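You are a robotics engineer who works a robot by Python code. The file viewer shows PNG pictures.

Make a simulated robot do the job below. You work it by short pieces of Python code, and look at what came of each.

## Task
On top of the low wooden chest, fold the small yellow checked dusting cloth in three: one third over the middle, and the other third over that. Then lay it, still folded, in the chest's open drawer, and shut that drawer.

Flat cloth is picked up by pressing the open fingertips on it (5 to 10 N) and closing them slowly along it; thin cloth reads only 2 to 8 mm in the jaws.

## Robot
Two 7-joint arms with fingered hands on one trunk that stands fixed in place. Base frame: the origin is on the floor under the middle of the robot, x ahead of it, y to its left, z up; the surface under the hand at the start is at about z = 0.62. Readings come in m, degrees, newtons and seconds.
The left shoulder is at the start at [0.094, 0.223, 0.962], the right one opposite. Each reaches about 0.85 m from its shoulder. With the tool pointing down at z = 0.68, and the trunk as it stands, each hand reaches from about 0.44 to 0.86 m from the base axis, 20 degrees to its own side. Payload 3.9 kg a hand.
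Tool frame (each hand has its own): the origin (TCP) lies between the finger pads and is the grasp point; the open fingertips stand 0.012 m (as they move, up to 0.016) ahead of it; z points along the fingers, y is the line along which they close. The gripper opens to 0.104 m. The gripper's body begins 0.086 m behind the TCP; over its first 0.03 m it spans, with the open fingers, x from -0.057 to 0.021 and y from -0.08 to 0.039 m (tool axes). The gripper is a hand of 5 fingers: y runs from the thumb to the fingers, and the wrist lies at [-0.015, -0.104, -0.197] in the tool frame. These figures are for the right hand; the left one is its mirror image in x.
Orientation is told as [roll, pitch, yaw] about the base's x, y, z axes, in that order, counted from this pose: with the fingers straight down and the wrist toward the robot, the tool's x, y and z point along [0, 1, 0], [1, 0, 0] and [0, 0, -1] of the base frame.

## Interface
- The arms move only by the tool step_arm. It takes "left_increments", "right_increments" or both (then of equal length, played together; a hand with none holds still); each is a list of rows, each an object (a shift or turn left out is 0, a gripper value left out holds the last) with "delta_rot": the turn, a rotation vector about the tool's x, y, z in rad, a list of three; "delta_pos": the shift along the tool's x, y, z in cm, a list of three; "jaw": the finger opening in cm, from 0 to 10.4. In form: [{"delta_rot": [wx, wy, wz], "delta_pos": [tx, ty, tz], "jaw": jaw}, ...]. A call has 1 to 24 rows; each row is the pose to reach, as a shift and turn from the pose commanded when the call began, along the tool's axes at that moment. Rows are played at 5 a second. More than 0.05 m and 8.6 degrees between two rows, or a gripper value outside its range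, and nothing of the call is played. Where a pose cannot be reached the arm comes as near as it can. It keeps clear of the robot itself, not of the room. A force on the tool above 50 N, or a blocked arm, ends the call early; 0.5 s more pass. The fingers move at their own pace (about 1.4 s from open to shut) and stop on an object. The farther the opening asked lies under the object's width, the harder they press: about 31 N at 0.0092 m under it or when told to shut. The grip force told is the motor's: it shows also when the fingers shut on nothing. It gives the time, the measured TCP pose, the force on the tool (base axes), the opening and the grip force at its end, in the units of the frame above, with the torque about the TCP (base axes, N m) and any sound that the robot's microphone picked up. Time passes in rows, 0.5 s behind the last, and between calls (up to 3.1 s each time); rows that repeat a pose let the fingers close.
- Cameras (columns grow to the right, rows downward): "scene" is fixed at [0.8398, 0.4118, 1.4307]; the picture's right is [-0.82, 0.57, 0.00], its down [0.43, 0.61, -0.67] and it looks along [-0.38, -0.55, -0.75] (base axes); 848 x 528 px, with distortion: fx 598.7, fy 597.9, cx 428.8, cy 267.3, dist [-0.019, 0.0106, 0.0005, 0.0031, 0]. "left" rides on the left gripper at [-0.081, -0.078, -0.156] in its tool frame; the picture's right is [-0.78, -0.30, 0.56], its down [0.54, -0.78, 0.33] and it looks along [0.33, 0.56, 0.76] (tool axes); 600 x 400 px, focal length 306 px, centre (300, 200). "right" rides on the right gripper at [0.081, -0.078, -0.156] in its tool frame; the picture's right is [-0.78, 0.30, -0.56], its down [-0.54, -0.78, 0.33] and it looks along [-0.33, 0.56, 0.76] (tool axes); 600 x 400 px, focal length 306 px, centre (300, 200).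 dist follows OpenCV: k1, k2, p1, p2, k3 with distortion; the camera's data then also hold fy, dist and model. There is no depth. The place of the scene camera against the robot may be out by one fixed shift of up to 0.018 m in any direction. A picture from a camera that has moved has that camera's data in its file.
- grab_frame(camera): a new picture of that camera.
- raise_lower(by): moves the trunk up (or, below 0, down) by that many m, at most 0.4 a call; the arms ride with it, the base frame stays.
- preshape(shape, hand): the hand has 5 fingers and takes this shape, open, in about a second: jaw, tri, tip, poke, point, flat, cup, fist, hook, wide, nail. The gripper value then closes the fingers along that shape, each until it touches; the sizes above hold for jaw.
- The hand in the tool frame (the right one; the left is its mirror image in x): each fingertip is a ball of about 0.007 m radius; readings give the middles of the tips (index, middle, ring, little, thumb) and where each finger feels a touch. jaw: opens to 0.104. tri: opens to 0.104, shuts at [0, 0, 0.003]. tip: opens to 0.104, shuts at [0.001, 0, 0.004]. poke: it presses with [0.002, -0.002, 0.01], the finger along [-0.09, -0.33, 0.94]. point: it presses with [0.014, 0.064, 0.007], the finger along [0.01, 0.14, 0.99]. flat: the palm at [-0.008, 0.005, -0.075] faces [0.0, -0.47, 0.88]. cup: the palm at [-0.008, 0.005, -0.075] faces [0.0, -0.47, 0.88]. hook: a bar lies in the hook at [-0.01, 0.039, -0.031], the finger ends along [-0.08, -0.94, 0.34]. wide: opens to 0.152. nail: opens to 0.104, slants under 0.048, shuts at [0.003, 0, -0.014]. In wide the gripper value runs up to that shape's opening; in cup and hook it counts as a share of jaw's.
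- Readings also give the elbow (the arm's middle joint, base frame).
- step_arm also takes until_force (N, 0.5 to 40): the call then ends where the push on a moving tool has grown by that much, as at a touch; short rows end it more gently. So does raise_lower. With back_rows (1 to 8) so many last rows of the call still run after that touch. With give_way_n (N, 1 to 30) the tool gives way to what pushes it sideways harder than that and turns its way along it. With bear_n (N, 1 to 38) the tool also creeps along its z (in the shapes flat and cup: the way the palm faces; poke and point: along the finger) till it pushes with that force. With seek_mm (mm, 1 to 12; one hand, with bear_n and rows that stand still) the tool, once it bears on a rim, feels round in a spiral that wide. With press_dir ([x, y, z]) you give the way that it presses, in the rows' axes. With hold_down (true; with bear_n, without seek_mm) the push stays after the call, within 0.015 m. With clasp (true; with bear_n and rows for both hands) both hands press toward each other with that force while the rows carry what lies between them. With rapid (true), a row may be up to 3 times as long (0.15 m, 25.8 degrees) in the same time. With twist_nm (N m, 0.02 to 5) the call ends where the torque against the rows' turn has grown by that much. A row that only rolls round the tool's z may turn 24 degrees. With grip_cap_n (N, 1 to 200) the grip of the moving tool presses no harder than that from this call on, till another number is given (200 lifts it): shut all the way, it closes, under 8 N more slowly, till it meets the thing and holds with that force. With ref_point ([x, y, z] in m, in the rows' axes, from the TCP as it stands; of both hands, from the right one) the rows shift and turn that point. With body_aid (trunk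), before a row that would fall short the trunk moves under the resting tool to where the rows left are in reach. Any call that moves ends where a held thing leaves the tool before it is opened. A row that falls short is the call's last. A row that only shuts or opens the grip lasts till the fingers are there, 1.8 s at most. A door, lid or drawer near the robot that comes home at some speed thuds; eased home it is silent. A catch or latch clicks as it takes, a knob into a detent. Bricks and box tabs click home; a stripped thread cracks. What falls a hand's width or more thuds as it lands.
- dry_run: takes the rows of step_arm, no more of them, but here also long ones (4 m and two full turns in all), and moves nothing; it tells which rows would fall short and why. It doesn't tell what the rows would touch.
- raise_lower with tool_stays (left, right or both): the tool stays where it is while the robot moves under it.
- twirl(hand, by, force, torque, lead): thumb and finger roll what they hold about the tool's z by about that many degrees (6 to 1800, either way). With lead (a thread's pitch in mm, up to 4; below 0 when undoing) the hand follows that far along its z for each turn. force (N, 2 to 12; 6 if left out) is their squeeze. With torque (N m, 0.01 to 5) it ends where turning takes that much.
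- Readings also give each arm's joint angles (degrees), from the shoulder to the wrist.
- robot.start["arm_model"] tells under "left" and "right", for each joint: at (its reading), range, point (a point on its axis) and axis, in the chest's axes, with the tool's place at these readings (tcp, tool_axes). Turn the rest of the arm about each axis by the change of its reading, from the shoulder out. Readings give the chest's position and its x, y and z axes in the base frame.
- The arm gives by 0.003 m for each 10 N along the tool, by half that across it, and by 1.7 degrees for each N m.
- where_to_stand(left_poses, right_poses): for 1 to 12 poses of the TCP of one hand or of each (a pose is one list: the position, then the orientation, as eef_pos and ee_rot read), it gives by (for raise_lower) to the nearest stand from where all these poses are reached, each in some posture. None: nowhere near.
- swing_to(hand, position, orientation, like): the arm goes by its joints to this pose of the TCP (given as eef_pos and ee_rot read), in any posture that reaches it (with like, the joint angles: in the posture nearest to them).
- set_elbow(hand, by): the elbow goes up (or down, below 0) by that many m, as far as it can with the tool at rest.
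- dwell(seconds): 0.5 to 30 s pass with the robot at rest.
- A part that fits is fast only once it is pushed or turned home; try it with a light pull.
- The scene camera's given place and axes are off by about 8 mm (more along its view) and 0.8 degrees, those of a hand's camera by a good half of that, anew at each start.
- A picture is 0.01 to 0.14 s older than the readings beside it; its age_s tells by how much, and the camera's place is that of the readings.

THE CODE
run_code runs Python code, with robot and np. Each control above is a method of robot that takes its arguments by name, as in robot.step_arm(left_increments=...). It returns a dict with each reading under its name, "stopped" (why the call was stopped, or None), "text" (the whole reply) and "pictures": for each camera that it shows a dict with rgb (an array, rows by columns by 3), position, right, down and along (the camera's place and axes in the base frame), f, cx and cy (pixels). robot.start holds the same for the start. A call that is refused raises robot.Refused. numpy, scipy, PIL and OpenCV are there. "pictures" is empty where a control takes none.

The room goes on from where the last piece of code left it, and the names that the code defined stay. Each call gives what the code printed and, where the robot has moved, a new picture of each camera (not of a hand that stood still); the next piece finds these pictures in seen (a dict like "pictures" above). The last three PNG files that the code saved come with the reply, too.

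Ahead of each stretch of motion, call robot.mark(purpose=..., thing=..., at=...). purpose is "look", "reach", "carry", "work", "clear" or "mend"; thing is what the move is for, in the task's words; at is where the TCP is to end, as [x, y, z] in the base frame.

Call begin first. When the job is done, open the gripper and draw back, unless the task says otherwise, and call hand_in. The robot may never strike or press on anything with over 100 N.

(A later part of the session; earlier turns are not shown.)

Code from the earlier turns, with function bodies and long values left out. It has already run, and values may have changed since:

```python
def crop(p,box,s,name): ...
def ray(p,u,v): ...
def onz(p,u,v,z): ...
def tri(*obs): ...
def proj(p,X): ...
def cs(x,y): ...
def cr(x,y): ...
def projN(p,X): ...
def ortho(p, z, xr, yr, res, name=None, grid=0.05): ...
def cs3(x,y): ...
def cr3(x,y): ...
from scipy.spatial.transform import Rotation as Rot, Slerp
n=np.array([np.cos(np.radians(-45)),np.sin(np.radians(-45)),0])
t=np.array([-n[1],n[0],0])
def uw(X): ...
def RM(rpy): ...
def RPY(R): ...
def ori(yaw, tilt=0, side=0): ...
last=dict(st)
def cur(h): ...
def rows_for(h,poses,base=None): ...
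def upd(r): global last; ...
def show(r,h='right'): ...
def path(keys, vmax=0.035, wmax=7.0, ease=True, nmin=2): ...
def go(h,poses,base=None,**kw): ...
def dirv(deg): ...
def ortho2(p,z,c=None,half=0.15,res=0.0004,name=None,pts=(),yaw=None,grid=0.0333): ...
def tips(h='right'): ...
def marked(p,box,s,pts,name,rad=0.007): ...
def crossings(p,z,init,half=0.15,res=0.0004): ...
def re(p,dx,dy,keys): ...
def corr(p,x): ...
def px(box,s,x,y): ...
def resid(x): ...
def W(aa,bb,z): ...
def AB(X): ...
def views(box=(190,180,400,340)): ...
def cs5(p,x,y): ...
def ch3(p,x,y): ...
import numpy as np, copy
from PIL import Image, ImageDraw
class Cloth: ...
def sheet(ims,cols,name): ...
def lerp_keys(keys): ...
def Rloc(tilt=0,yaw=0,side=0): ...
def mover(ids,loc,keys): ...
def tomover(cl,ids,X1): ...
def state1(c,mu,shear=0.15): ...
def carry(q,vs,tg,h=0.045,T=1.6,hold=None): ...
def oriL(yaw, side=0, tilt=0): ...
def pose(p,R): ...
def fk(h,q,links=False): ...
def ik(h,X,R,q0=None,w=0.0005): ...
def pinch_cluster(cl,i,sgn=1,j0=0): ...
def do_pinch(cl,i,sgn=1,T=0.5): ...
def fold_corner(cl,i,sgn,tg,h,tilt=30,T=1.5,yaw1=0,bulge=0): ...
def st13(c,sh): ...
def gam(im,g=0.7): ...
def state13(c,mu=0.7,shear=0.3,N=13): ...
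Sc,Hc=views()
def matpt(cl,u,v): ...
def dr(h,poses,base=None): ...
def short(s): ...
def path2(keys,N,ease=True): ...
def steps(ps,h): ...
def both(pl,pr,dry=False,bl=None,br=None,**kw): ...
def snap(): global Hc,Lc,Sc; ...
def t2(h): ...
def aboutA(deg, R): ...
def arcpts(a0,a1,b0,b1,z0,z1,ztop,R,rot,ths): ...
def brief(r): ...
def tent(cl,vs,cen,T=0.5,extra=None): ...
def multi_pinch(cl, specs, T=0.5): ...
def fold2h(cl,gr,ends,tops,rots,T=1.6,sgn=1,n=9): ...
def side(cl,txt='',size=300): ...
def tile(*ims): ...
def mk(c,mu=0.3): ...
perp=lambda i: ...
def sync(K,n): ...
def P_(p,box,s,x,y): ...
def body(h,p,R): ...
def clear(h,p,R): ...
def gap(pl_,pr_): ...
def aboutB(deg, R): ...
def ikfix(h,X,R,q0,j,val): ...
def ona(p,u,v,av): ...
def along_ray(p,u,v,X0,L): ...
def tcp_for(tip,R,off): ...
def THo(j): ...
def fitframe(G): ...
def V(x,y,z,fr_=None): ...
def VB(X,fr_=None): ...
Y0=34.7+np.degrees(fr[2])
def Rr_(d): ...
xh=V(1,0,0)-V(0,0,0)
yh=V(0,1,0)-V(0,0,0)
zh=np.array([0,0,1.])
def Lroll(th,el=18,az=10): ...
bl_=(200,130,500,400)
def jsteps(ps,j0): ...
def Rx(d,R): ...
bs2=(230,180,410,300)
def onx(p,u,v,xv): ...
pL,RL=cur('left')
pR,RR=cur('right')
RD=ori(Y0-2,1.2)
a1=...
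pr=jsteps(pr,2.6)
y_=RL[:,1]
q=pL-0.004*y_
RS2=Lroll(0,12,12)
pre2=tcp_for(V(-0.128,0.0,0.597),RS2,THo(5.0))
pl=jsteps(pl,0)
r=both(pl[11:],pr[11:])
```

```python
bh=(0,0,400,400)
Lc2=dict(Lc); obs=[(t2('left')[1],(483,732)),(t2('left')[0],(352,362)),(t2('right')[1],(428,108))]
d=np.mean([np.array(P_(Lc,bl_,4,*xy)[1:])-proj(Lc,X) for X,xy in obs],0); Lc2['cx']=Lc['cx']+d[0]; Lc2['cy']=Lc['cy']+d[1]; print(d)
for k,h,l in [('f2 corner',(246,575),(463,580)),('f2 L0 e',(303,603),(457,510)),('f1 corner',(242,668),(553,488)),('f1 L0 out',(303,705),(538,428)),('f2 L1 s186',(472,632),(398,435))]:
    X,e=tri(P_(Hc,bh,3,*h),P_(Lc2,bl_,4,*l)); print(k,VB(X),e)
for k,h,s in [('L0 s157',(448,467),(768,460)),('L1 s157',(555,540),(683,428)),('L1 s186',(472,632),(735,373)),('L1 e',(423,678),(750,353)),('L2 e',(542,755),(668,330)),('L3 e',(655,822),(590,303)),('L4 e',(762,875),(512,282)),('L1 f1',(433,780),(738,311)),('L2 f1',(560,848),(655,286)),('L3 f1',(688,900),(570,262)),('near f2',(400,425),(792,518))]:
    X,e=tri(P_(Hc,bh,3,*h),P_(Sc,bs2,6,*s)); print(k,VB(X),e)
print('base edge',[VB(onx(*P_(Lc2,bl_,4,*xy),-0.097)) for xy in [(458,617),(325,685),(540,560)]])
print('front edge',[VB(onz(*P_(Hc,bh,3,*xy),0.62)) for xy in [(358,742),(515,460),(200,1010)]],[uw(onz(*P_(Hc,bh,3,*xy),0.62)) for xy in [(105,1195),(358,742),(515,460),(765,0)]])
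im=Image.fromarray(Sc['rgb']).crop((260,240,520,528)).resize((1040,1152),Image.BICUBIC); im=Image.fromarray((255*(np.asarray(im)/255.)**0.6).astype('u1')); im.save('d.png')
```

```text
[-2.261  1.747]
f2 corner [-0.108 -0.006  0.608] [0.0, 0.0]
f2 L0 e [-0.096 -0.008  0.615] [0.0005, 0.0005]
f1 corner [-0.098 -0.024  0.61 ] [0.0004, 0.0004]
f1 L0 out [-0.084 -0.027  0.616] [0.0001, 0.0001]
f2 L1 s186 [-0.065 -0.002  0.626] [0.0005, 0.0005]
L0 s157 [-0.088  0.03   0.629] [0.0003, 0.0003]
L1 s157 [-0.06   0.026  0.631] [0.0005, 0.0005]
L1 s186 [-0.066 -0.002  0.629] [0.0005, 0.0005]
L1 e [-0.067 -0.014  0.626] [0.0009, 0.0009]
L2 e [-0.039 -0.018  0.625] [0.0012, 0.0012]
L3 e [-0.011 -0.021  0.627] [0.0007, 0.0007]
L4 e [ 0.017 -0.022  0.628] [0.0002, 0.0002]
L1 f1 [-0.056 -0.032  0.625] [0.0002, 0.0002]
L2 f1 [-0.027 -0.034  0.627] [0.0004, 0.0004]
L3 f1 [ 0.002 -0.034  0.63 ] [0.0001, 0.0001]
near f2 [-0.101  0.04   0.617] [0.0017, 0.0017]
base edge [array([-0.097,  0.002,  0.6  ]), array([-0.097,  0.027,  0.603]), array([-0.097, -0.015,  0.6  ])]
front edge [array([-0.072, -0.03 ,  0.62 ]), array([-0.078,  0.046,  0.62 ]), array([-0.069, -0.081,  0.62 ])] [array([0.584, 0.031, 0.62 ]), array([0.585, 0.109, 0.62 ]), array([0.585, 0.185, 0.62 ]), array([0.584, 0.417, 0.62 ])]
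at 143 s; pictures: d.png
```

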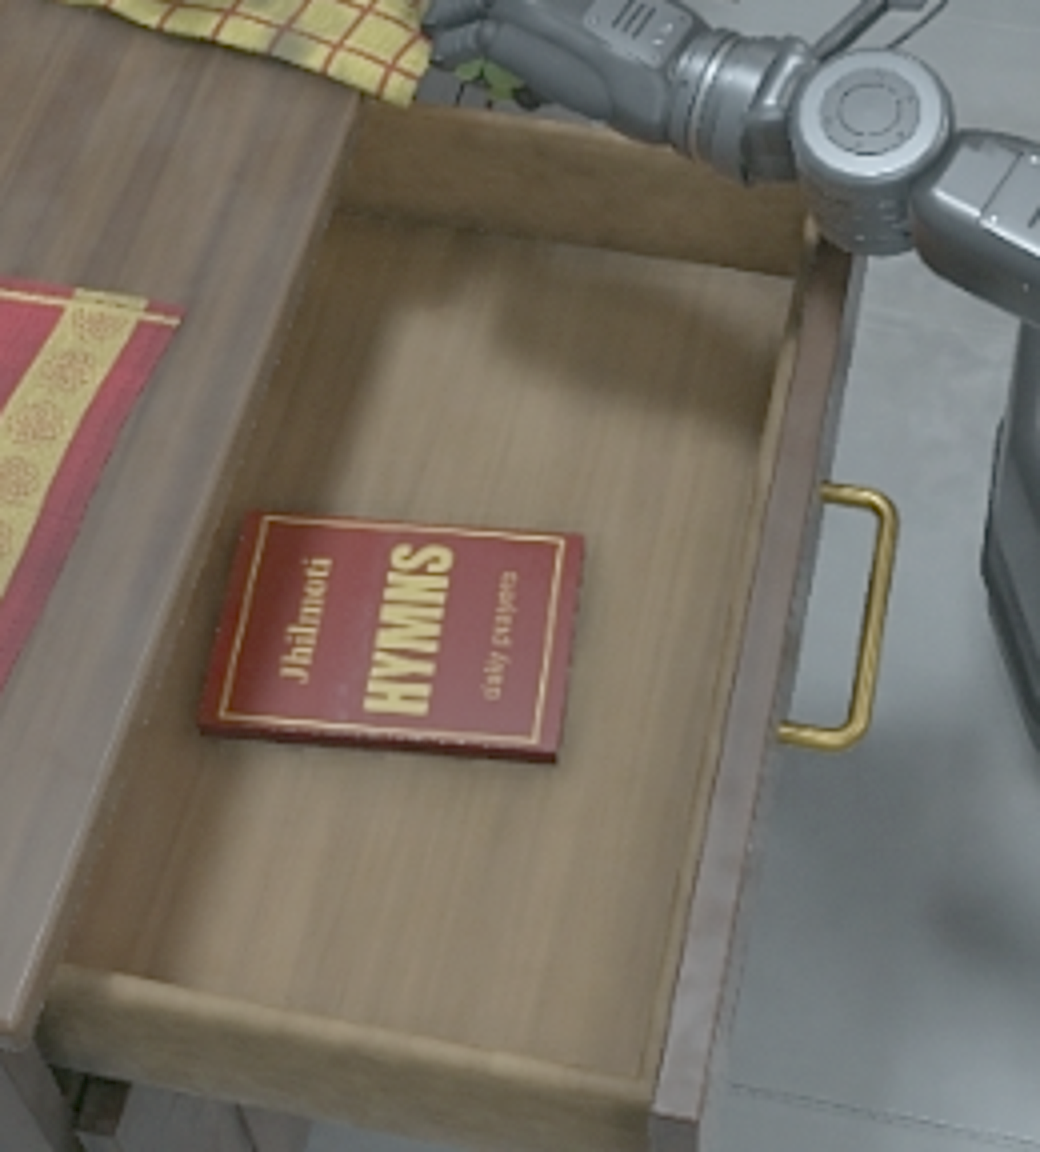

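```python
bd=(260,240,520,528)
X,e=tri(P_(Hc,bh,3,355,68),P_(Sc,bd,4,536,742)); print('book border corner',uw(X),e)
zb=X[2]
print('book',[uw(onz(*P_(Sc,bd,4,*xy),zb)) for xy in [(585,535),(557,752),(197,722),(250,513)]])
for zf in (zb-0.012,zb-0.018): print('book bottom',zf,uw(onz(*P_(Sc,bd,4,555,763),zf)),'right wall foot',[uw(onz(*P_(Sc,bd,4,*xy),zf)) for xy in [(340,212),(560,245),(790,277)]])
for zt in (0.56,0.57,0.58): print('right wall top',zt,[uw(onz(*P_(Sc,bd,4,*xy),zt)) for xy in [(420,104),(590,128)]],[uw(onz(*P_(Hc,bh,3,*xy),zt)) for xy in [(0,597),(240,670)]],'inner front top',[uw(onz(*P_(Sc,bd,4,*xy),zt)) for xy in [(782,345),(640,1080)]])
for zt in (0.58,0.59,0.60): print('panel',zt,[uw(onz(*P_(Sc,bd,4,*xy),zt)) for xy in [(822,250),(853,252),(652,1112),(698,1118)]])
for zt in (0.51,0.52,0.53): print('handle',zt,[uw(onz(*P_(Sc,bd,4,*xy),zt)) for xy in [(825,492),(888,515),(858,730),(782,732)]])
print('cam',uw(Sc['position']))
def onw(p,u,v,wv):
    o,d=ray(p,u,v); return o+d*(wv-o@t)/(d@t)
def onu(p,u,v,uv):
    o,d=ray(p,u,v); return o+d*(uv-o@n)/(d@n)
print('board lower edge',[uw(onu(*P_(Lc2,bl_,4,*xy),0.583)) for xy in [(660,455),(1100,190),(560,400),(1000,135)]],'neighbour front',[uw(onu(*P_(Lc2,bl_,4,660,465),uu)) for uu in (0.585,0.595,0.605)])
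```

```text
book border corner [0.456 0.412 0.478] [0.0006, 0.0006]
book [array([0.457, 0.307, 0.478]), array([0.447, 0.415, 0.478]), array([0.605, 0.431, 0.478]), array([0.613, 0.325, 0.478])]
book bottom 0.46644010869857244 [0.448 0.415 0.466] right wall foot [array([0.625, 0.133, 0.466]), array([0.508, 0.133, 0.466]), array([0.388, 0.131, 0.466])]
book bottom 0.46044010869857244 [0.449 0.412 0.46 ] right wall foot [array([0.627, 0.128, 0.46 ]), array([0.509, 0.128, 0.46 ]), array([0.388, 0.127, 0.46 ])]
right wall top 0.56 [array([0.575, 0.131, 0.56 ]), array([0.49 , 0.131, 0.56 ])] [array([0.506, 0.127, 0.56 ]), array([0.554, 0.131, 0.56 ])] inner front top [array([0.378, 0.242, 0.56 ]), array([0.378, 0.574, 0.56 ])]
right wall top 0.57 [array([0.572, 0.139, 0.57 ]), array([0.488, 0.139, 0.57 ])] [array([0.509, 0.124, 0.57 ]), array([0.555, 0.128, 0.57 ])] inner front top [array([0.377, 0.249, 0.57 ]), array([0.378, 0.578, 0.57 ])]
right wall top 0.58 [array([0.569, 0.148, 0.58 ]), array([0.486, 0.148, 0.58 ])] [array([0.512, 0.122, 0.58 ]), array([0.556, 0.125, 0.58 ])] inner front top [array([0.377, 0.256, 0.58 ]), array([0.377, 0.581, 0.58 ])]
panel 0.58 [array([0.367, 0.2  , 0.58 ]), array([0.353, 0.199, 0.58 ]), array([0.371, 0.591, 0.58 ]), array([0.355, 0.59 , 0.58 ])]
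panel 0.59 [array([0.366, 0.208, 0.59 ]), array([0.352, 0.206, 0.59 ]), array([0.37 , 0.595, 0.59 ]), array([0.354, 0.594, 0.59 ])]
panel 0.6 [array([0.366, 0.216, 0.6  ]), array([0.352, 0.214, 0.6  ]), array([0.369, 0.598, 0.6  ]), array([0.354, 0.597, 0.6  ])]
handle 0.51 [array([0.35 , 0.283, 0.51 ]), array([0.32, 0.29, 0.51]), array([0.32 , 0.397, 0.51 ]), array([0.351, 0.404, 0.51 ])]
handle 0.52 [array([0.35 , 0.289, 0.52 ]), array([0.32 , 0.296, 0.52 ]), array([0.32 , 0.402, 0.52 ]), array([0.351, 0.409, 0.52 ])]
handle 0.53 [array([0.349, 0.296, 0.53 ]), array([0.32 , 0.302, 0.53 ]), array([0.32 , 0.407, 0.53 ]), array([0.35 , 0.414, 0.53 ])]
cam [0.313 0.876 1.44 ]
board lower edge [array([0.583, 0.098, 0.597]), array([0.583, 0.006, 0.591]), array([0.583, 0.107, 0.616]), array([0.583, 0.015, 0.609])] neighbour front [array([0.585, 0.099, 0.595]), array([0.595, 0.098, 0.591]), array([0.605, 0.098, 0.588])]
at 143 s; pictures: none, as the robot has not moved
```

```python
def U(u,w,z): return u*n+w*t+z*zh
pL,RL=cur('left'); pR,RR=cur('right')
rows=[((-0.122,0.006,0.590),5.6),((-0.110,0.010,0.587),6.0),((-0.098,0.011,0.587),6.0),((-0.0905,0.011,0.590),5.6),((-0.0885,0.011,0.596),4.8),((-0.0885,0.011,0.603),3.8),((-0.0885,0.011,0.610),2.9),((-0.088,0.011,0.616),2.1),((-0.0875,0.011,0.621),1.4),((-0.087,0.011,0.625),0.8),((-0.087,0.011,0.627),0.4),((-0.087,0.011,0.628),0),((-0.087,0.011,0.628),0),((-0.087,0.011,0.628),0)]
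pl=[(tcp_for(V(*q),RS2,THo(j)),RS2,j) for q,j in rows]
RW=ori(45,15)
pr=[(p,R) for p,R,j in path2([(pR,RR,0),(V(0.005,-0.07,0.735),ori(41,7),0),(U(0.60,-0.01,0.775),RW,0)],14)]
print(dr('left',pl),dr('right',pr),steps(pr,'right'),[clear('left',*x[:2])[0] for x in pl[2::3]],min(gap(x,y) for x,y in zip(pl,pr)))
for x in pl[1:5]: print({k:uw(v[0]) for k,v in body('left',*x[:2]).items() if k in('wrist','cam','th base','th mcp')}, VB(x[0]+RS2@[0,0.007+x[2]/200,0.004]))
```

```text
every row is in reach |  every row is in reach |  [0.015 1.387] [(0.011, 'top idx dip'), (0.01, 'top th ip'), (0.018, 'top th ip'), (0.022, 'top th ip')] (0.091, 'idx pip', 'idx tip')
{'th mcp': array([0.509, 0.16 , 0.619]), 'th base': array([0.465, 0.177, 0.633]), 'wrist': array([0.368, 0.222, 0.664]), 'cam': array([0.386, 0.116, 0.658])} [-0.062 -0.     0.644]
{'th mcp': array([0.521, 0.16 , 0.619]), 'th base': array([0.477, 0.177, 0.633]), 'wrist': array([0.38 , 0.222, 0.664]), 'cam': array([0.398, 0.116, 0.658])} [-0.05   0.001  0.644]
{'th mcp': array([0.528, 0.159, 0.621]), 'th base': array([0.484, 0.177, 0.634]), 'wrist': array([0.386, 0.222, 0.666]), 'cam': array([0.404, 0.116, 0.66 ])} [-0.045  0.001  0.644]
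{'th mcp': array([0.527, 0.16 , 0.624]), 'th base': array([0.483, 0.177, 0.637]), 'wrist': array([0.385, 0.223, 0.669]), 'cam': array([0.404, 0.117, 0.663])} [-0.048  0.002  0.644]
at 143 s; pictures: scene
```

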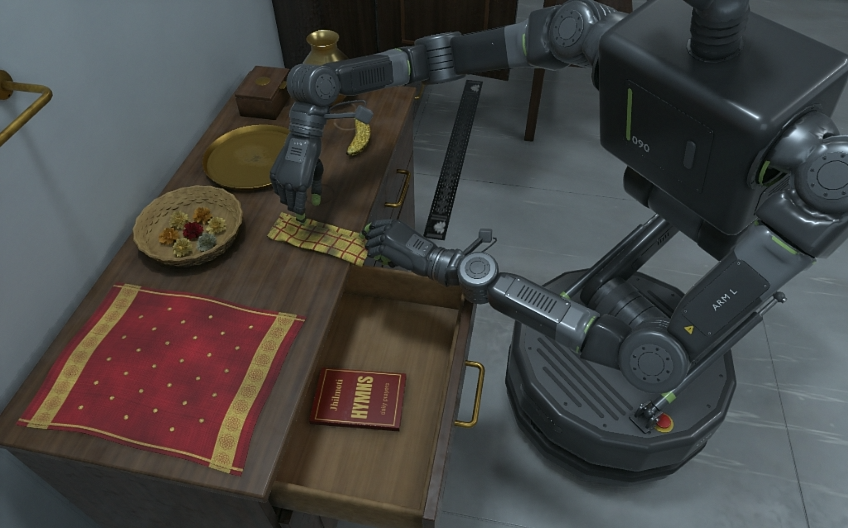

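```python
RS3=Lroll(0,9,12)
rows=[((-0.123,0.006,0.588),5.6),((-0.111,0.010,0.584),6.0),((-0.098,0.011,0.583),6.0),((-0.0895,0.011,0.584),6.0),((-0.087,0.011,0.590),5.3),((-0.087,0.011,0.597),4.4),((-0.087,0.011,0.604),3.5),((-0.087,0.011,0.611),2.7),((-0.087,0.011,0.617),2.0),((-0.087,0.011,0.622),1.4),((-0.087,0.011,0.626),0.8),((-0.087,0.011,0.628),0.4),((-0.087,0.011,0.629),0),((-0.087,0.011,0.629),0),((-0.087,0.011,0.629),0)]
pl=[(tcp_for(V(*q),RS3,THo(j)),RS3,j) for q,j in rows]
pr=[(p,R) for p,R,j in path2([(pR,RR,0),(V(0.005,-0.07,0.735),ori(41,7),0),(U(0.60,-0.01,0.775),RW,0)],15)]
print(dr('left',pl))
for x in pl[2:4]: print({k:uw(v[0]) for k,v in body('left',*x[:2]).items() if k in('wrist','cam','th base','th mcp')}, VB(x[0]+RS3@[0,0.007+x[2]/200,0.004]))
robot.mark(purpose='reach',thing='near end of the folded yellow checked dusting cloth',at=pl[-1][0].tolist())
r=both(pl,pr,grip_cap_n=11); brief(r); print([l for l in r['text'].split('\n') if 'row' in l])
snap()
print([VB(x) for x in t2('left')])
marked(Sc,(230,180,410,300),6,t2('left'),'s_z.png')
marked(Hc,(100,80,400,330),4,t2('left'),'h_z.png')
marked(Lc,(220,150,420,350),5,t2('left'),'l_z.png')
```

```text
every row is in reach | 
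{'th mcp': array([0.52 , 0.16 , 0.613]), 'th base': array([0.475, 0.178, 0.624]), 'wrist': array([0.376, 0.223, 0.65 ]), 'cam': array([0.395, 0.117, 0.646])} [-0.053  0.001  0.642]
{'th mcp': array([0.528, 0.159, 0.614]), 'th base': array([0.484, 0.177, 0.625]), 'wrist': array([0.384, 0.223, 0.651]), 'cam': array([0.403, 0.117, 0.647])} [-0.044  0.001  0.643]
t 146.5 None []
  left [-0.11  -0.056  0.639] [0.4, -53.1, -62.1] F [-0.2, 0.3, -0.1] w 0.0 10.8 None [48.9, -7.5, -64.3, 69.0, 112.1, 0.0, -87.2]
  right [-0.056 -0.207  0.775] [0.4, -15.2, 44.9] F [-1.0, -0.5, -0.4] w 0.0411 0.0 None [-2.1, 58.0, 44.7, 109.4, 103.2, -81.0, -42.5]
[]
[array([-0.077,  0.007,  0.641]), array([-0.084,  0.011,  0.63 ])]
at 147 s; pictures: scene, right, left, s_z.png, h_z.png, l_z.png
```

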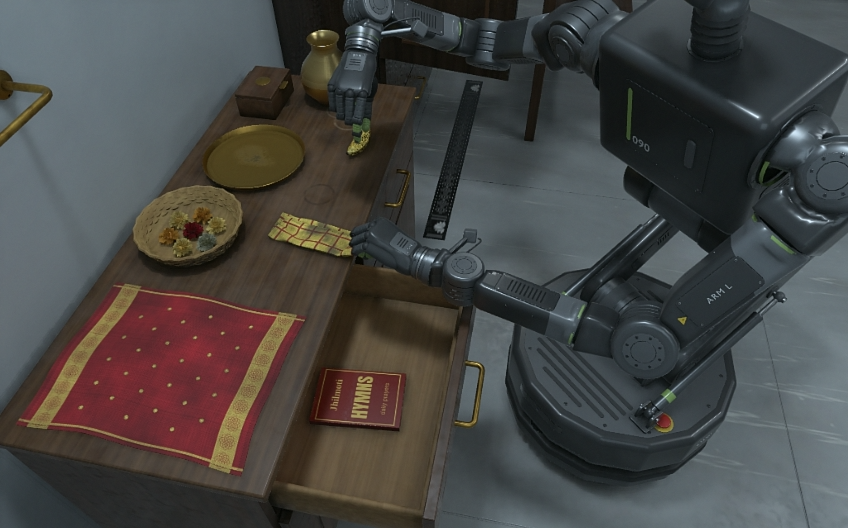

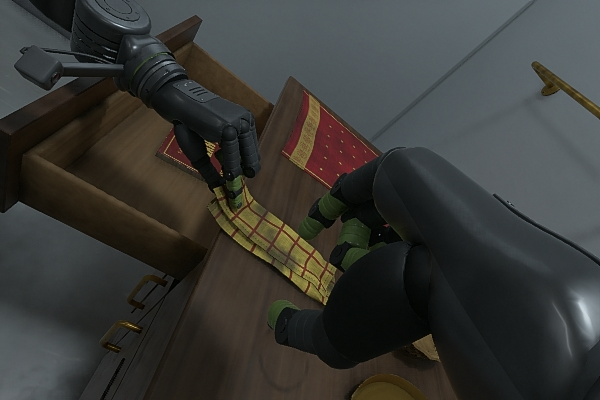

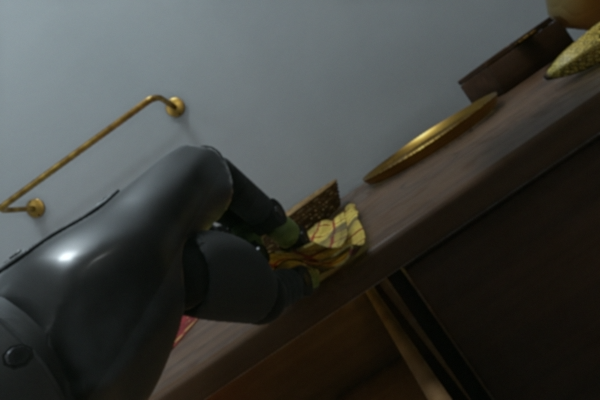

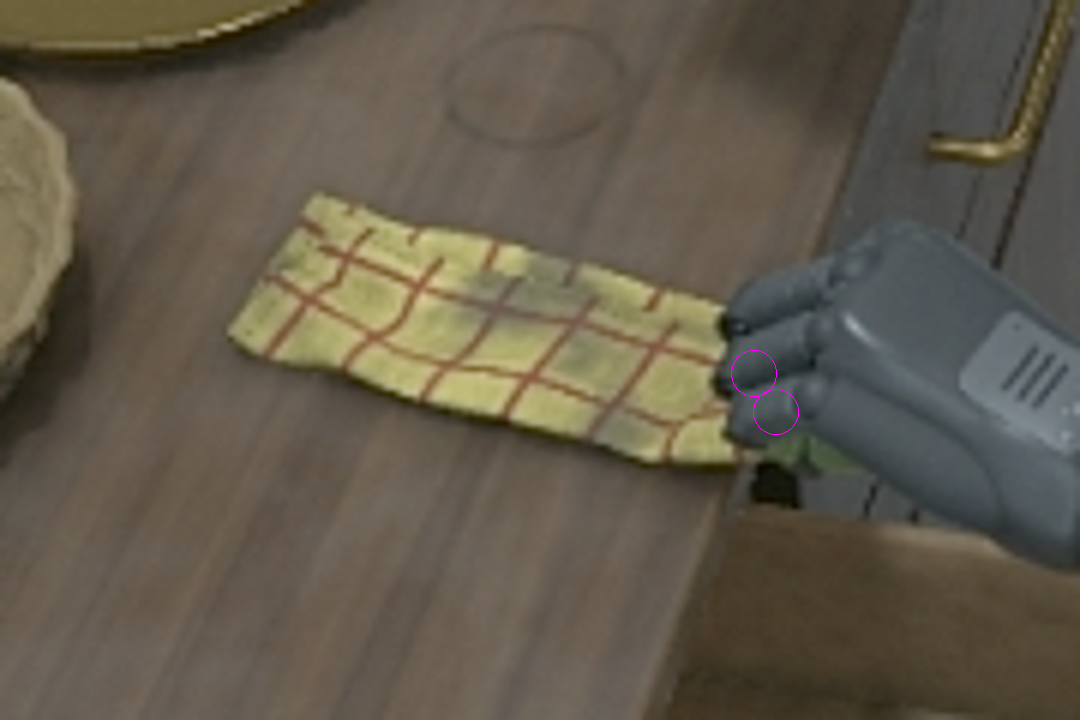

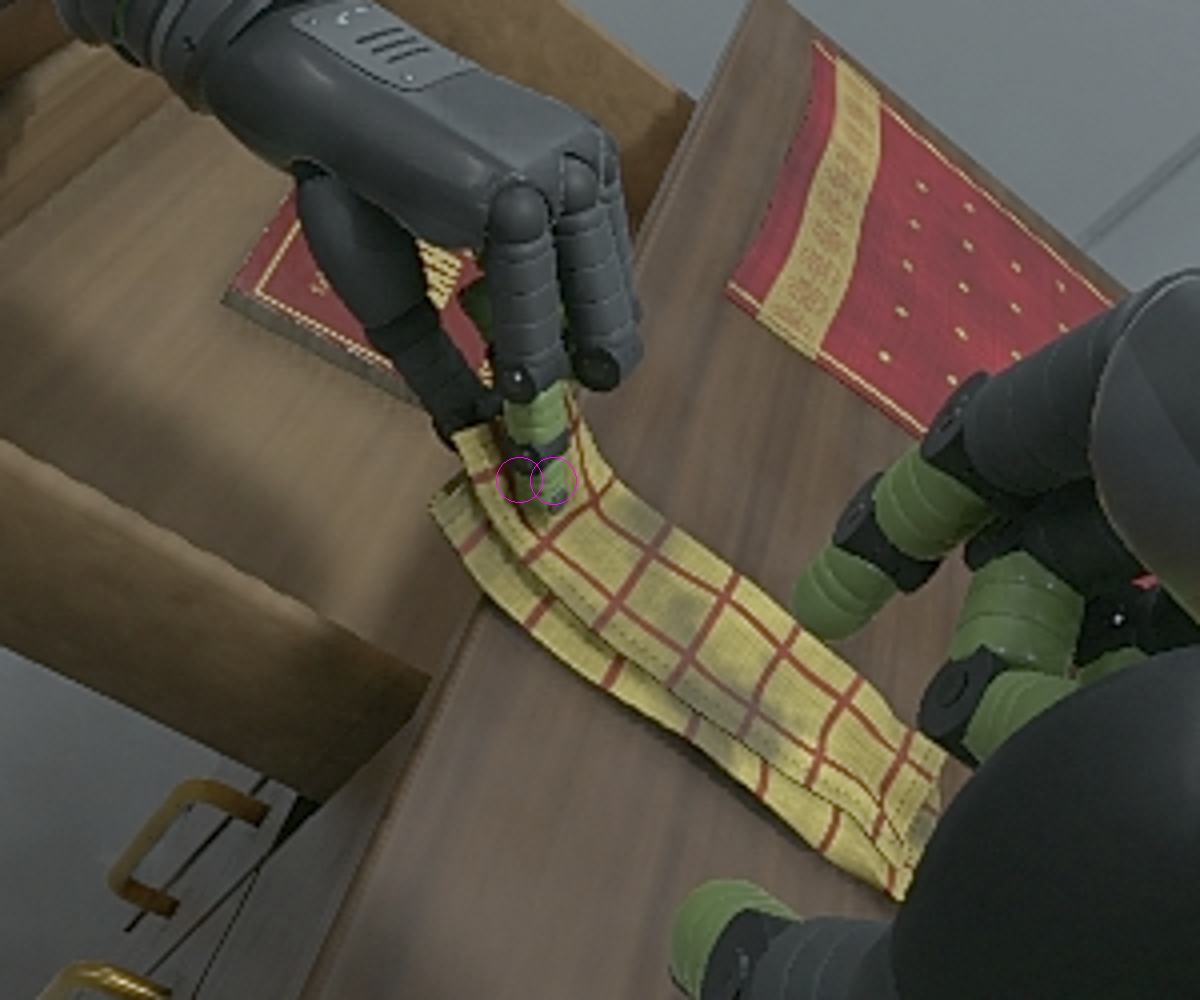

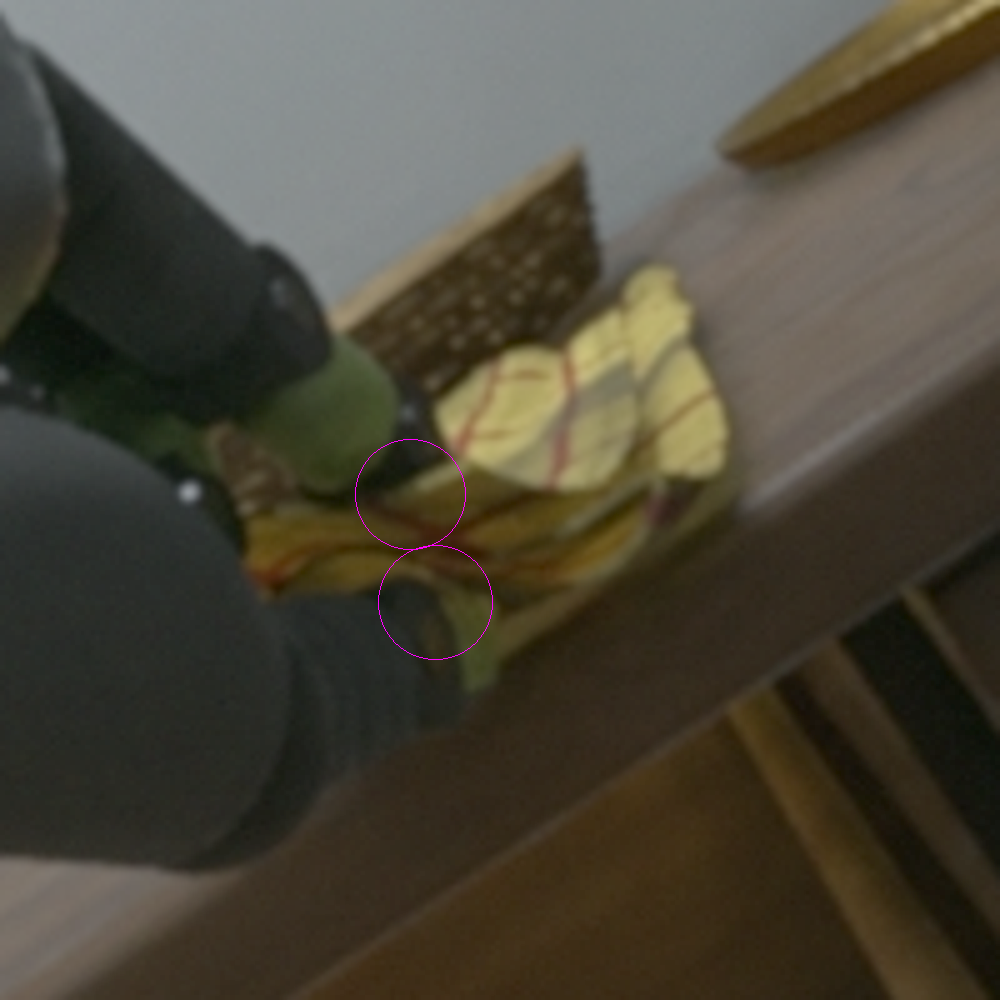

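```python
pL,RL=cur('left'); print(VB(pL),uw(pL))
def Rc(dp,dy=0): return Rot.from_rotvec(zh*np.radians(dy)).as_matrix()@Rot.from_rotvec(yh*np.radians(dp)).as_matrix()@RS3
K1=[(pL,RL),(V(-0.081,0.009,0.70),Rc(12)),(V(-0.077,0.009,0.765),Rc(24,-2)),(V(-0.088,0.012,0.822),Rc(33,-10))]
K2=[(U(0.515,0.17,0.80),Rc(36,-35)),(U(0.465,0.18,0.73),Rc(38,-62)),(U(0.455,0.18,0.655),Rc(38,-73)),(U(0.447,0.215,0.615),Rc(38,-73)),(U(0.437,0.265,0.57),Rc(36,-73)),(U(0.428,0.303,0.525),Rc(34,-73)),(U(0.424,0.32,0.492),Rc(33,-73))]
print(dr('left',K1[1:]+K2))
# clearance of the left hand and forearm to the drawer, as boxes in (u,w,z)
BOX={'panel':([0.352,0.11,0.43],[0.372,0.61,0.587]),'front':([0.37,0.115,0.45],[0.386,0.59,0.562]),'rwall':([0.37,0.115,0.45],[0.8,0.131,0.562]),'lwall':([0.37,0.572,0.45],[0.8,0.59,0.562]),'floor':([0.37,0.115,0.44],[0.8,0.59,0.464]),'book':([0.45,0.307,0.46],[0.613,0.43,0.479]),'top':([0.582,-0.5,0.595],[1.1,0.63,0.623]),'handle':([0.314,0.29,0.514],[0.352,0.41,0.528])}
def dbox(X,bx): q=uw(X); return float(np.linalg.norm(np.maximum(0,np.maximum(np.array(bx[0])-q,q-np.array(bx[1])))))
def dclear(h,p,R,q=None,skip=(),du=0):
    B=body(h,p,R)
    if q is not None:
        x,r_,pts=fk(h,q,True)
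        for f in (0.2,0.4,0.6,0.8,1): B['fore%.1f'%f]=(pts[5]+(pts[3]-pts[5])*f,0.052)
    return sorted((round(dbox(X-(0 if bn=='top' else du)*n,bx)-r_,3),k,bn) for k,(X,r_) in B.items() for bn,bx in BOX.items() if k not in skip)[:3]
CP=np.array(last['chest position']); print(CP)
q=np.array(last['left_joint angles'])
for p,R in K1[1:]+K2:
    q,e,m=ik('left',p,R,q); print(uw(p),np.round(RPY(R)),q.round(),round(e,3),round(m),dclear('left',p,R,q),gap((p,R),cur('right'))[0])
```

```text
[-0.083  0.009  0.639] [0.577 0.149 0.639]
left : row 8, 9, 10 (row 8: the arm is stretched; short by 0.011 m and 0.0 degrees; the last pose is in reach with the trunk moved by -0.05 m; ) | 
[ 0.058 -0.002  0.972]
[0.579 0.148 0.7  ] [ -3. -41. -59.] [ 102.   -9. -119.   80.  153.   32.  -50.] 0.0 11 [(0.064, 'th tip', 'top'), (0.073, 'idx tip', 'top'), (0.074, 'th ip', 'top')] 0.127
[0.583 0.148 0.765] [ -6. -30. -60.] [ 132.  -21. -135.   80.  158.   20.  -13.] 0.0 2 [(0.129, 'th tip', 'top'), (0.136, 'idx tip', 'top'), (0.141, 'th ip', 'top')] 0.11
[0.572 0.152 0.822] [ -7. -21. -67.] [ 128.  -11. -116.   75.  113.  -11.   14.] 0.0 12 [(0.188, 'th tip', 'top'), (0.192, 'idx tip', 'top'), (0.203, 'th ip', 'top')] 0.116
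[0.515 0.17  0.8  ] [ -7. -18. -92.] [ 115.   -2. -104.   71.  144.  -35.  -44.] 0.0 20 [(0.18, 'idx tip', 'top'), (0.18, 'th tip', 'top'), (0.195, 'idx dip', 'top')] 0.139
[0.465 0.18  0.73 ] [  -8.  -16. -119.] [100.  -5. -93.  58. 138. -65. -69.] 0.0 18 [(0.15, 'idx tip', 'top'), (0.151, 'th tip', 'top'), (0.155, 'lit pip', 'top')] 0.172
[0.455 0.18  0.655] [  -8.  -16. -130.] [ 90. -13. -90.  41. 130. -78. -84.] 0.0 10 [(0.094, 'idx tip', 'rwall'), (0.097, 'lit pip', 'top'), (0.097, 'th tip', 'panel')] 0.193
[0.447 0.215 0.615] [  -8.  -16. -130.] [ 87. -13. -90.  34. 129. -81. -92.] 0.0 10 [(0.071, 'th tip', 'front'), (0.071, 'th tip', 'panel'), (0.072, 'idx tip', 'panel')] 0.24
[0.437 0.265 0.57 ] [  -7.  -18. -130.] [  83.  -20.  -90.    7.  129.  -91. -109.] 0.004 3 [(0.043, 'th ip', 'front'), (0.043, 'th tip', 'front'), (0.044, 'idx tip', 'front')] 0.307
[0.428 0.303 0.525] [  -7.  -20. -130.] [  80.  -15.  -89.    7.  129.  -89. -116.] 0.022 5 [(0.026, 'th mcp', 'front'), (0.03, 'th ip', 'front'), (0.034, 'idx dip', 'front')] 0.364
[0.424 0.32  0.492] [  -7.  -21. -130.] [  78.  -13.  -89.    7.  129.  -86. -119.] 0.035 5 [(0.007, 'cam', 'panel'), (0.016, 'th tip', 'floor'), (0.021, 'idx tip', 'floor')] 0.396
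at 147 s; pictures: scene
```

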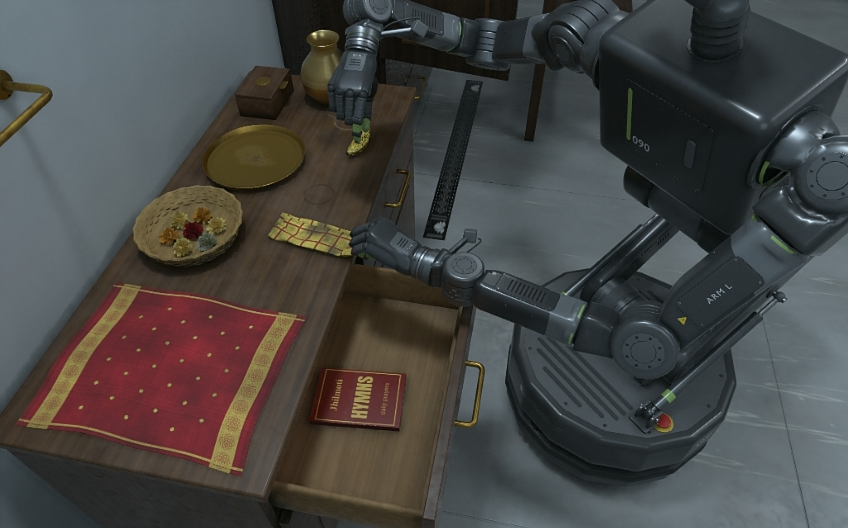

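```python
K1=[(pL,RL,0),(V(-0.082,0.010,0.70),Rc(12,-2),0),(V(-0.080,0.013,0.755),Rc(23,-6),0),(V(-0.080,0.016,0.785),Rc(29,-9),0)]
ps=[(p,R) for p,R,j in path2(K1,13)]
print(dr('left',ps),steps(ps,'left'))
robot.mark(purpose='carry',thing='folded yellow checked dusting cloth',at=U(0.424,0.32,0.495).tolist())
r=go('left',ps); brief(r); print([l for l in r['text'].split('\n') if 'row' in l])
snap()
marked(Sc,(240,130,420,290),6,t2('left'),'s_z.png')
marked(Hc,(100,30,400,330),4,t2('left'),'h_z.png')
marked(Lc,(220,150,470,400),4,t2('left'),'l_z.png')
```

```text
every row is in reach |  [0.014 2.917]
t 150.0 None []
  left [-0.107 -0.05   0.785] [-6.4, -24.7, -66.6] F [0.1, 0.1, -2.0] w 0.0 11.3 None [127.0, -13.3, -124.4, 75.9, 163.1, 2.6, -33.2]
  right [-0.056 -0.207  0.775] [0.5, -15.2, 44.9] F [0.5, 0.6, 0.1] w 0.0411 0.1 None [-2.2, 57.9, 44.4, 109.3, 103.1, -80.9, -42.6]
[]
at 150 s; pictures: scene, left, s_z.png, h_z.png, l_z.png
```

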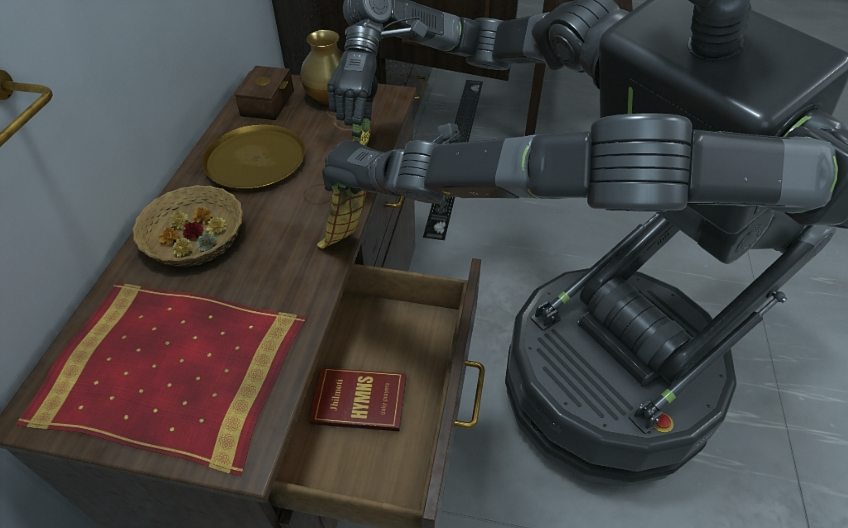

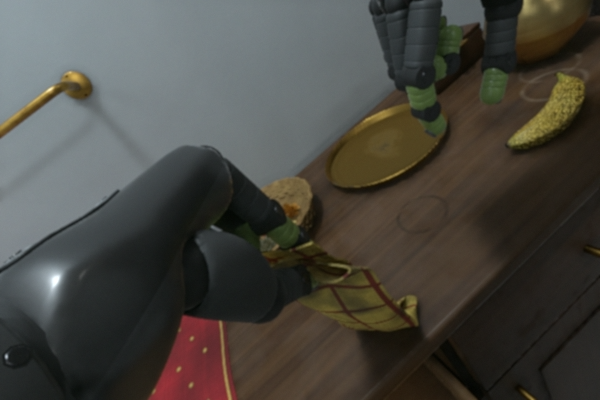

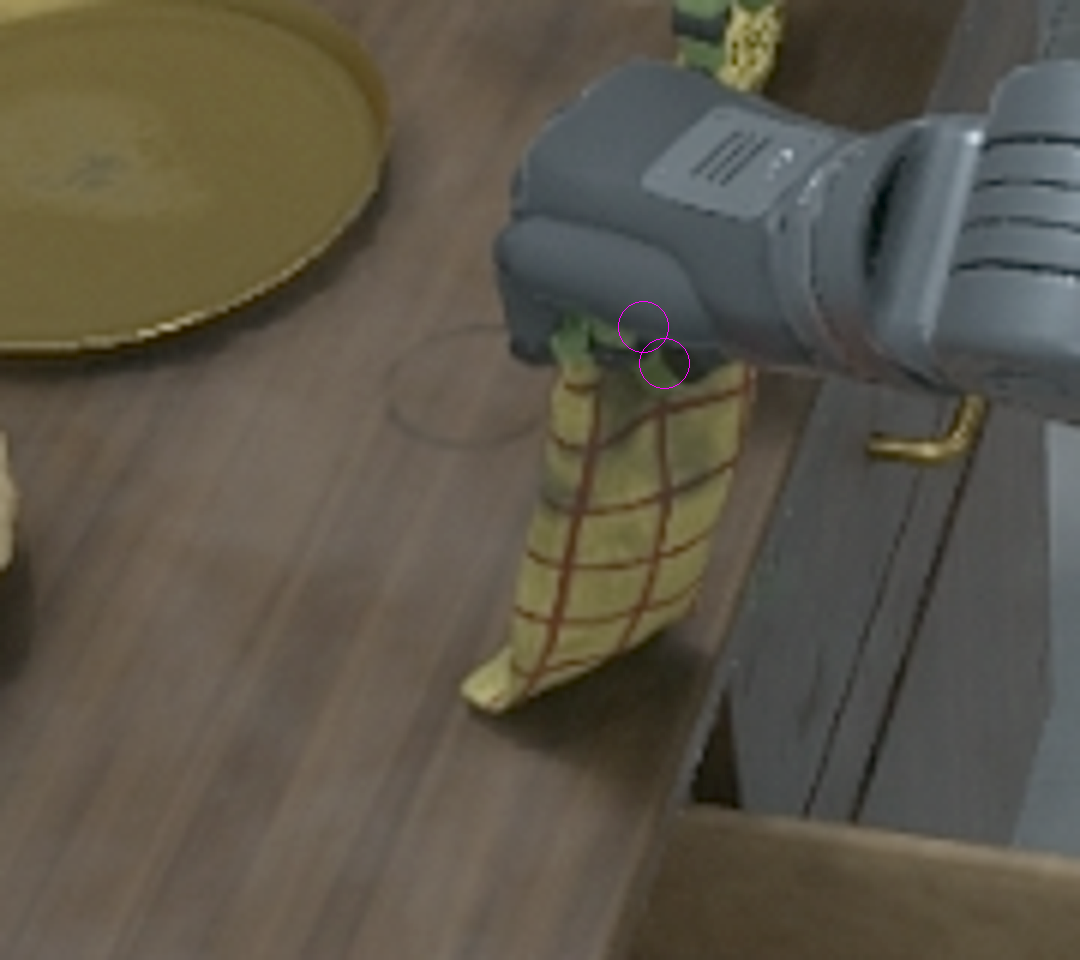

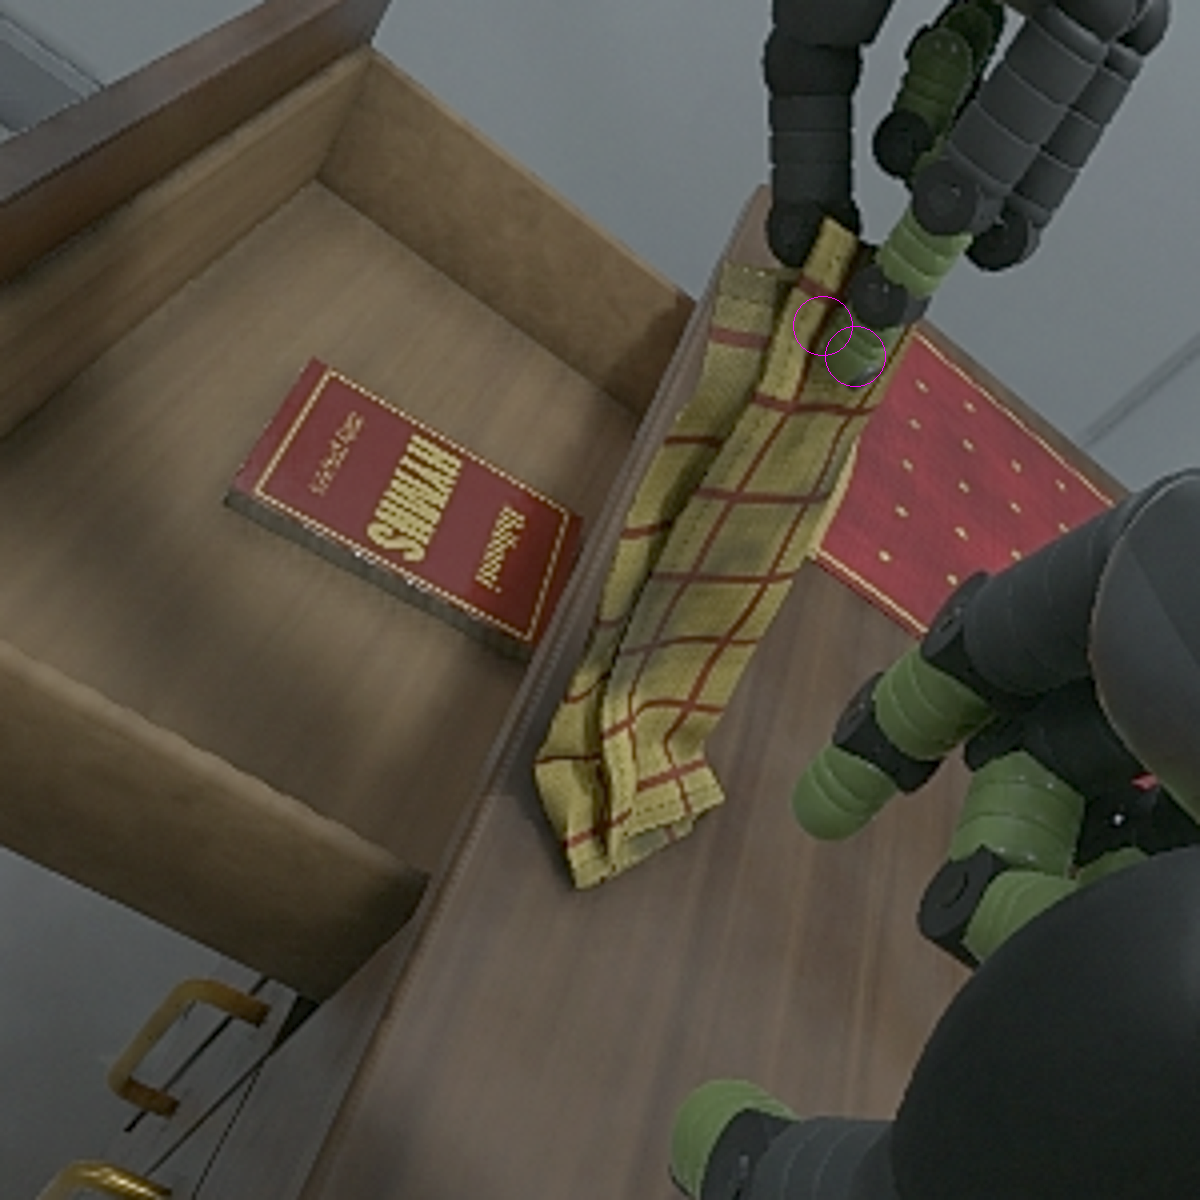

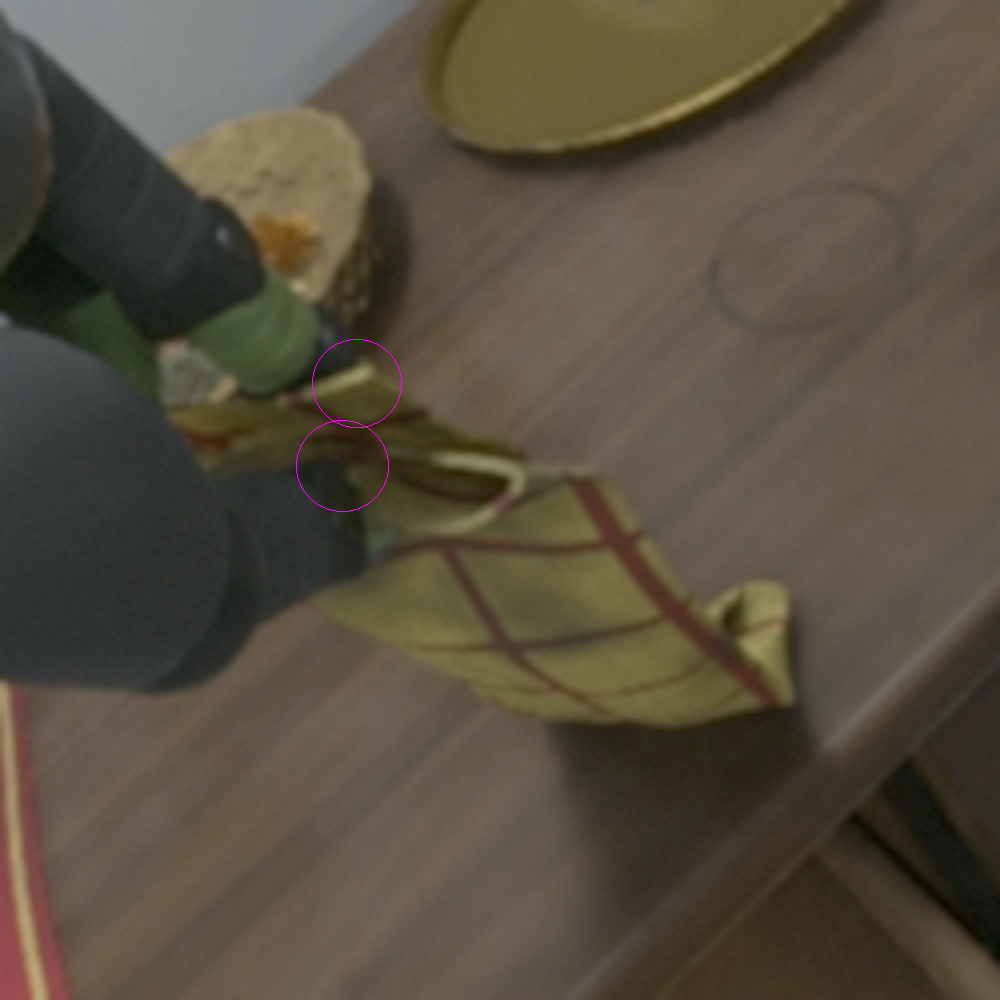

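```python
pL,RL=cur('left')
K2=[(pL,RL,0),(U(0.565,0.16,0.822),Rc(33,-20),0),(U(0.51,0.175,0.815),Rc(36,-42),0),(U(0.468,0.187,0.775),Rc(38,-64),0),(U(0.458,0.19,0.745),Rc(39,-73),0)]
ps=[(p,R) for p,R,j in path2(K2,18)]
print(dr('left',ps),steps(ps,'left'))
print(robot.where_to_stand(left_poses=[pose(U(0.455,0.19,0.655),Rc(39,-73)),pose(U(0.437,0.265,0.57),Rc(39,-73)),pose(U(0.424,0.32,0.492),Rc(39,-73)),pose(U(0.424,0.37,0.50),Rc(39,-73)),pose(U(0.33,0.46,0.54),ori(-45,50)),pose(U(0.59,0.46,0.54),ori(-45,50))])['text'])
```

```text
every row is in reach |  [0.013 4.42 ]
by: None
at 150 s; pictures: scene
```

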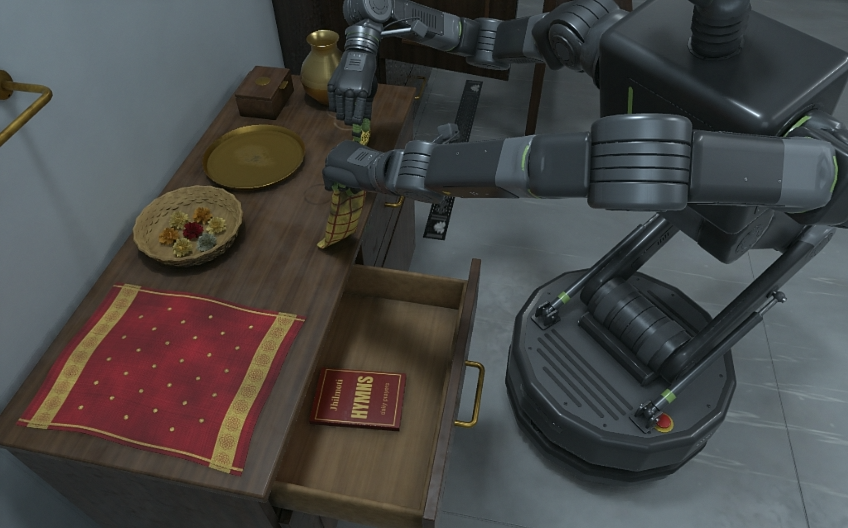

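```python
cands={'touch':(U(0.455,0.19,0.655),Rc(39,-73)),'mid':(U(0.437,0.265,0.57),Rc(39,-73)),'lay':(U(0.424,0.32,0.492),Rc(39,-73)),'out':(U(0.424,0.37,0.50),Rc(39,-73)),
'push0':(U(0.33,0.46,0.54),ori(-45,50)),'push1':(U(0.59,0.46,0.54),ori(-45,50)),'push0b':(U(0.33,0.25,0.55),ori(-50,45)),'push1b':(U(0.59,0.25,0.55),ori(-50,45)),'push0c':(U(0.30,0.35,0.53),ori(-50,45)),'push1c':(U(0.55,0.35,0.53),ori(-50,45)),'push0d':(U(0.33,0.46,0.55),ori(-50,30)),'push1d':(U(0.59,0.46,0.55),ori(-50,30))}
for k,v in cands.items(): print(k,robot.where_to_stand(left_poses=[pose(*v)])['text'],np.round(v[0],3))
```

```text
touch by: None [ 0.456 -0.187  0.655]
mid by: None [ 0.496 -0.122  0.57 ]
lay by: None [ 0.526 -0.074  0.492]
out by: None [ 0.561 -0.038  0.5  ]
push0 by: 0.0 [0.559 0.092 0.54 ]
push1 by: None [ 0.742 -0.092  0.54 ]
push0b by: 0.0 [ 0.41  -0.057  0.55 ]
push1b by: 0.0 [ 0.594 -0.24   0.55 ]
push0c by: 0.0 [0.46  0.035 0.53 ]
push1c by: 0.0 [ 0.636 -0.141  0.53 ]
push0d by: 0.0 [0.559 0.092 0.55 ]
push1d by: None [ 0.742 -0.092  0.55 ]
at 150 s; pictures: scene
```

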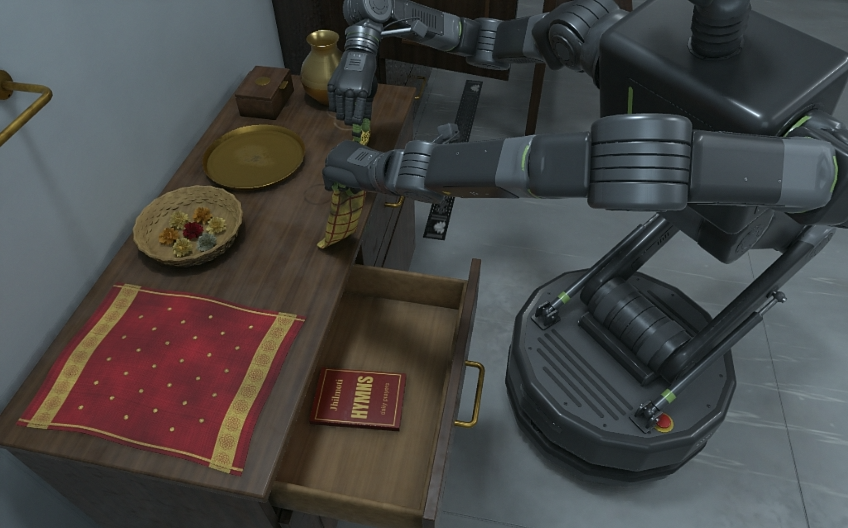

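```python
r=go('left',ps); brief(r); print([l for l in r['text'].split('\n') if 'row' in l]); print(uw(cur('left')[0]))
snap()
marked(Sc,(330,150,510,370),5,t2('left'),'s_z.png')
marked(Hc,(20,20,320,320),4,t2('left'),'h_z.png')
marked(Lc,(220,150,470,400),4,t2('left'),'l_z.png')
```

```text
t 154.0 None []
  left [-0.235 -0.036  0.744] [-8.0, -14.9, -129.8] F [-0.7, -0.1, -0.1] w 0.0 10.7 None [100.5, -9.4, -89.2, 49.4, 135.9, -79.3, -75.8]
  right [-0.056 -0.207  0.775] [0.5, -15.2, 44.9] F [1.1, 0.3, -0.1] w 0.0411 0.1 None [-2.2, 58.0, 44.9, 109.5, 103.3, -81.1, -42.5]
[]
[0.457 0.191 0.744]
at 155 s; pictures: scene, left, s_z.png, h_z.png, l_z.png
```

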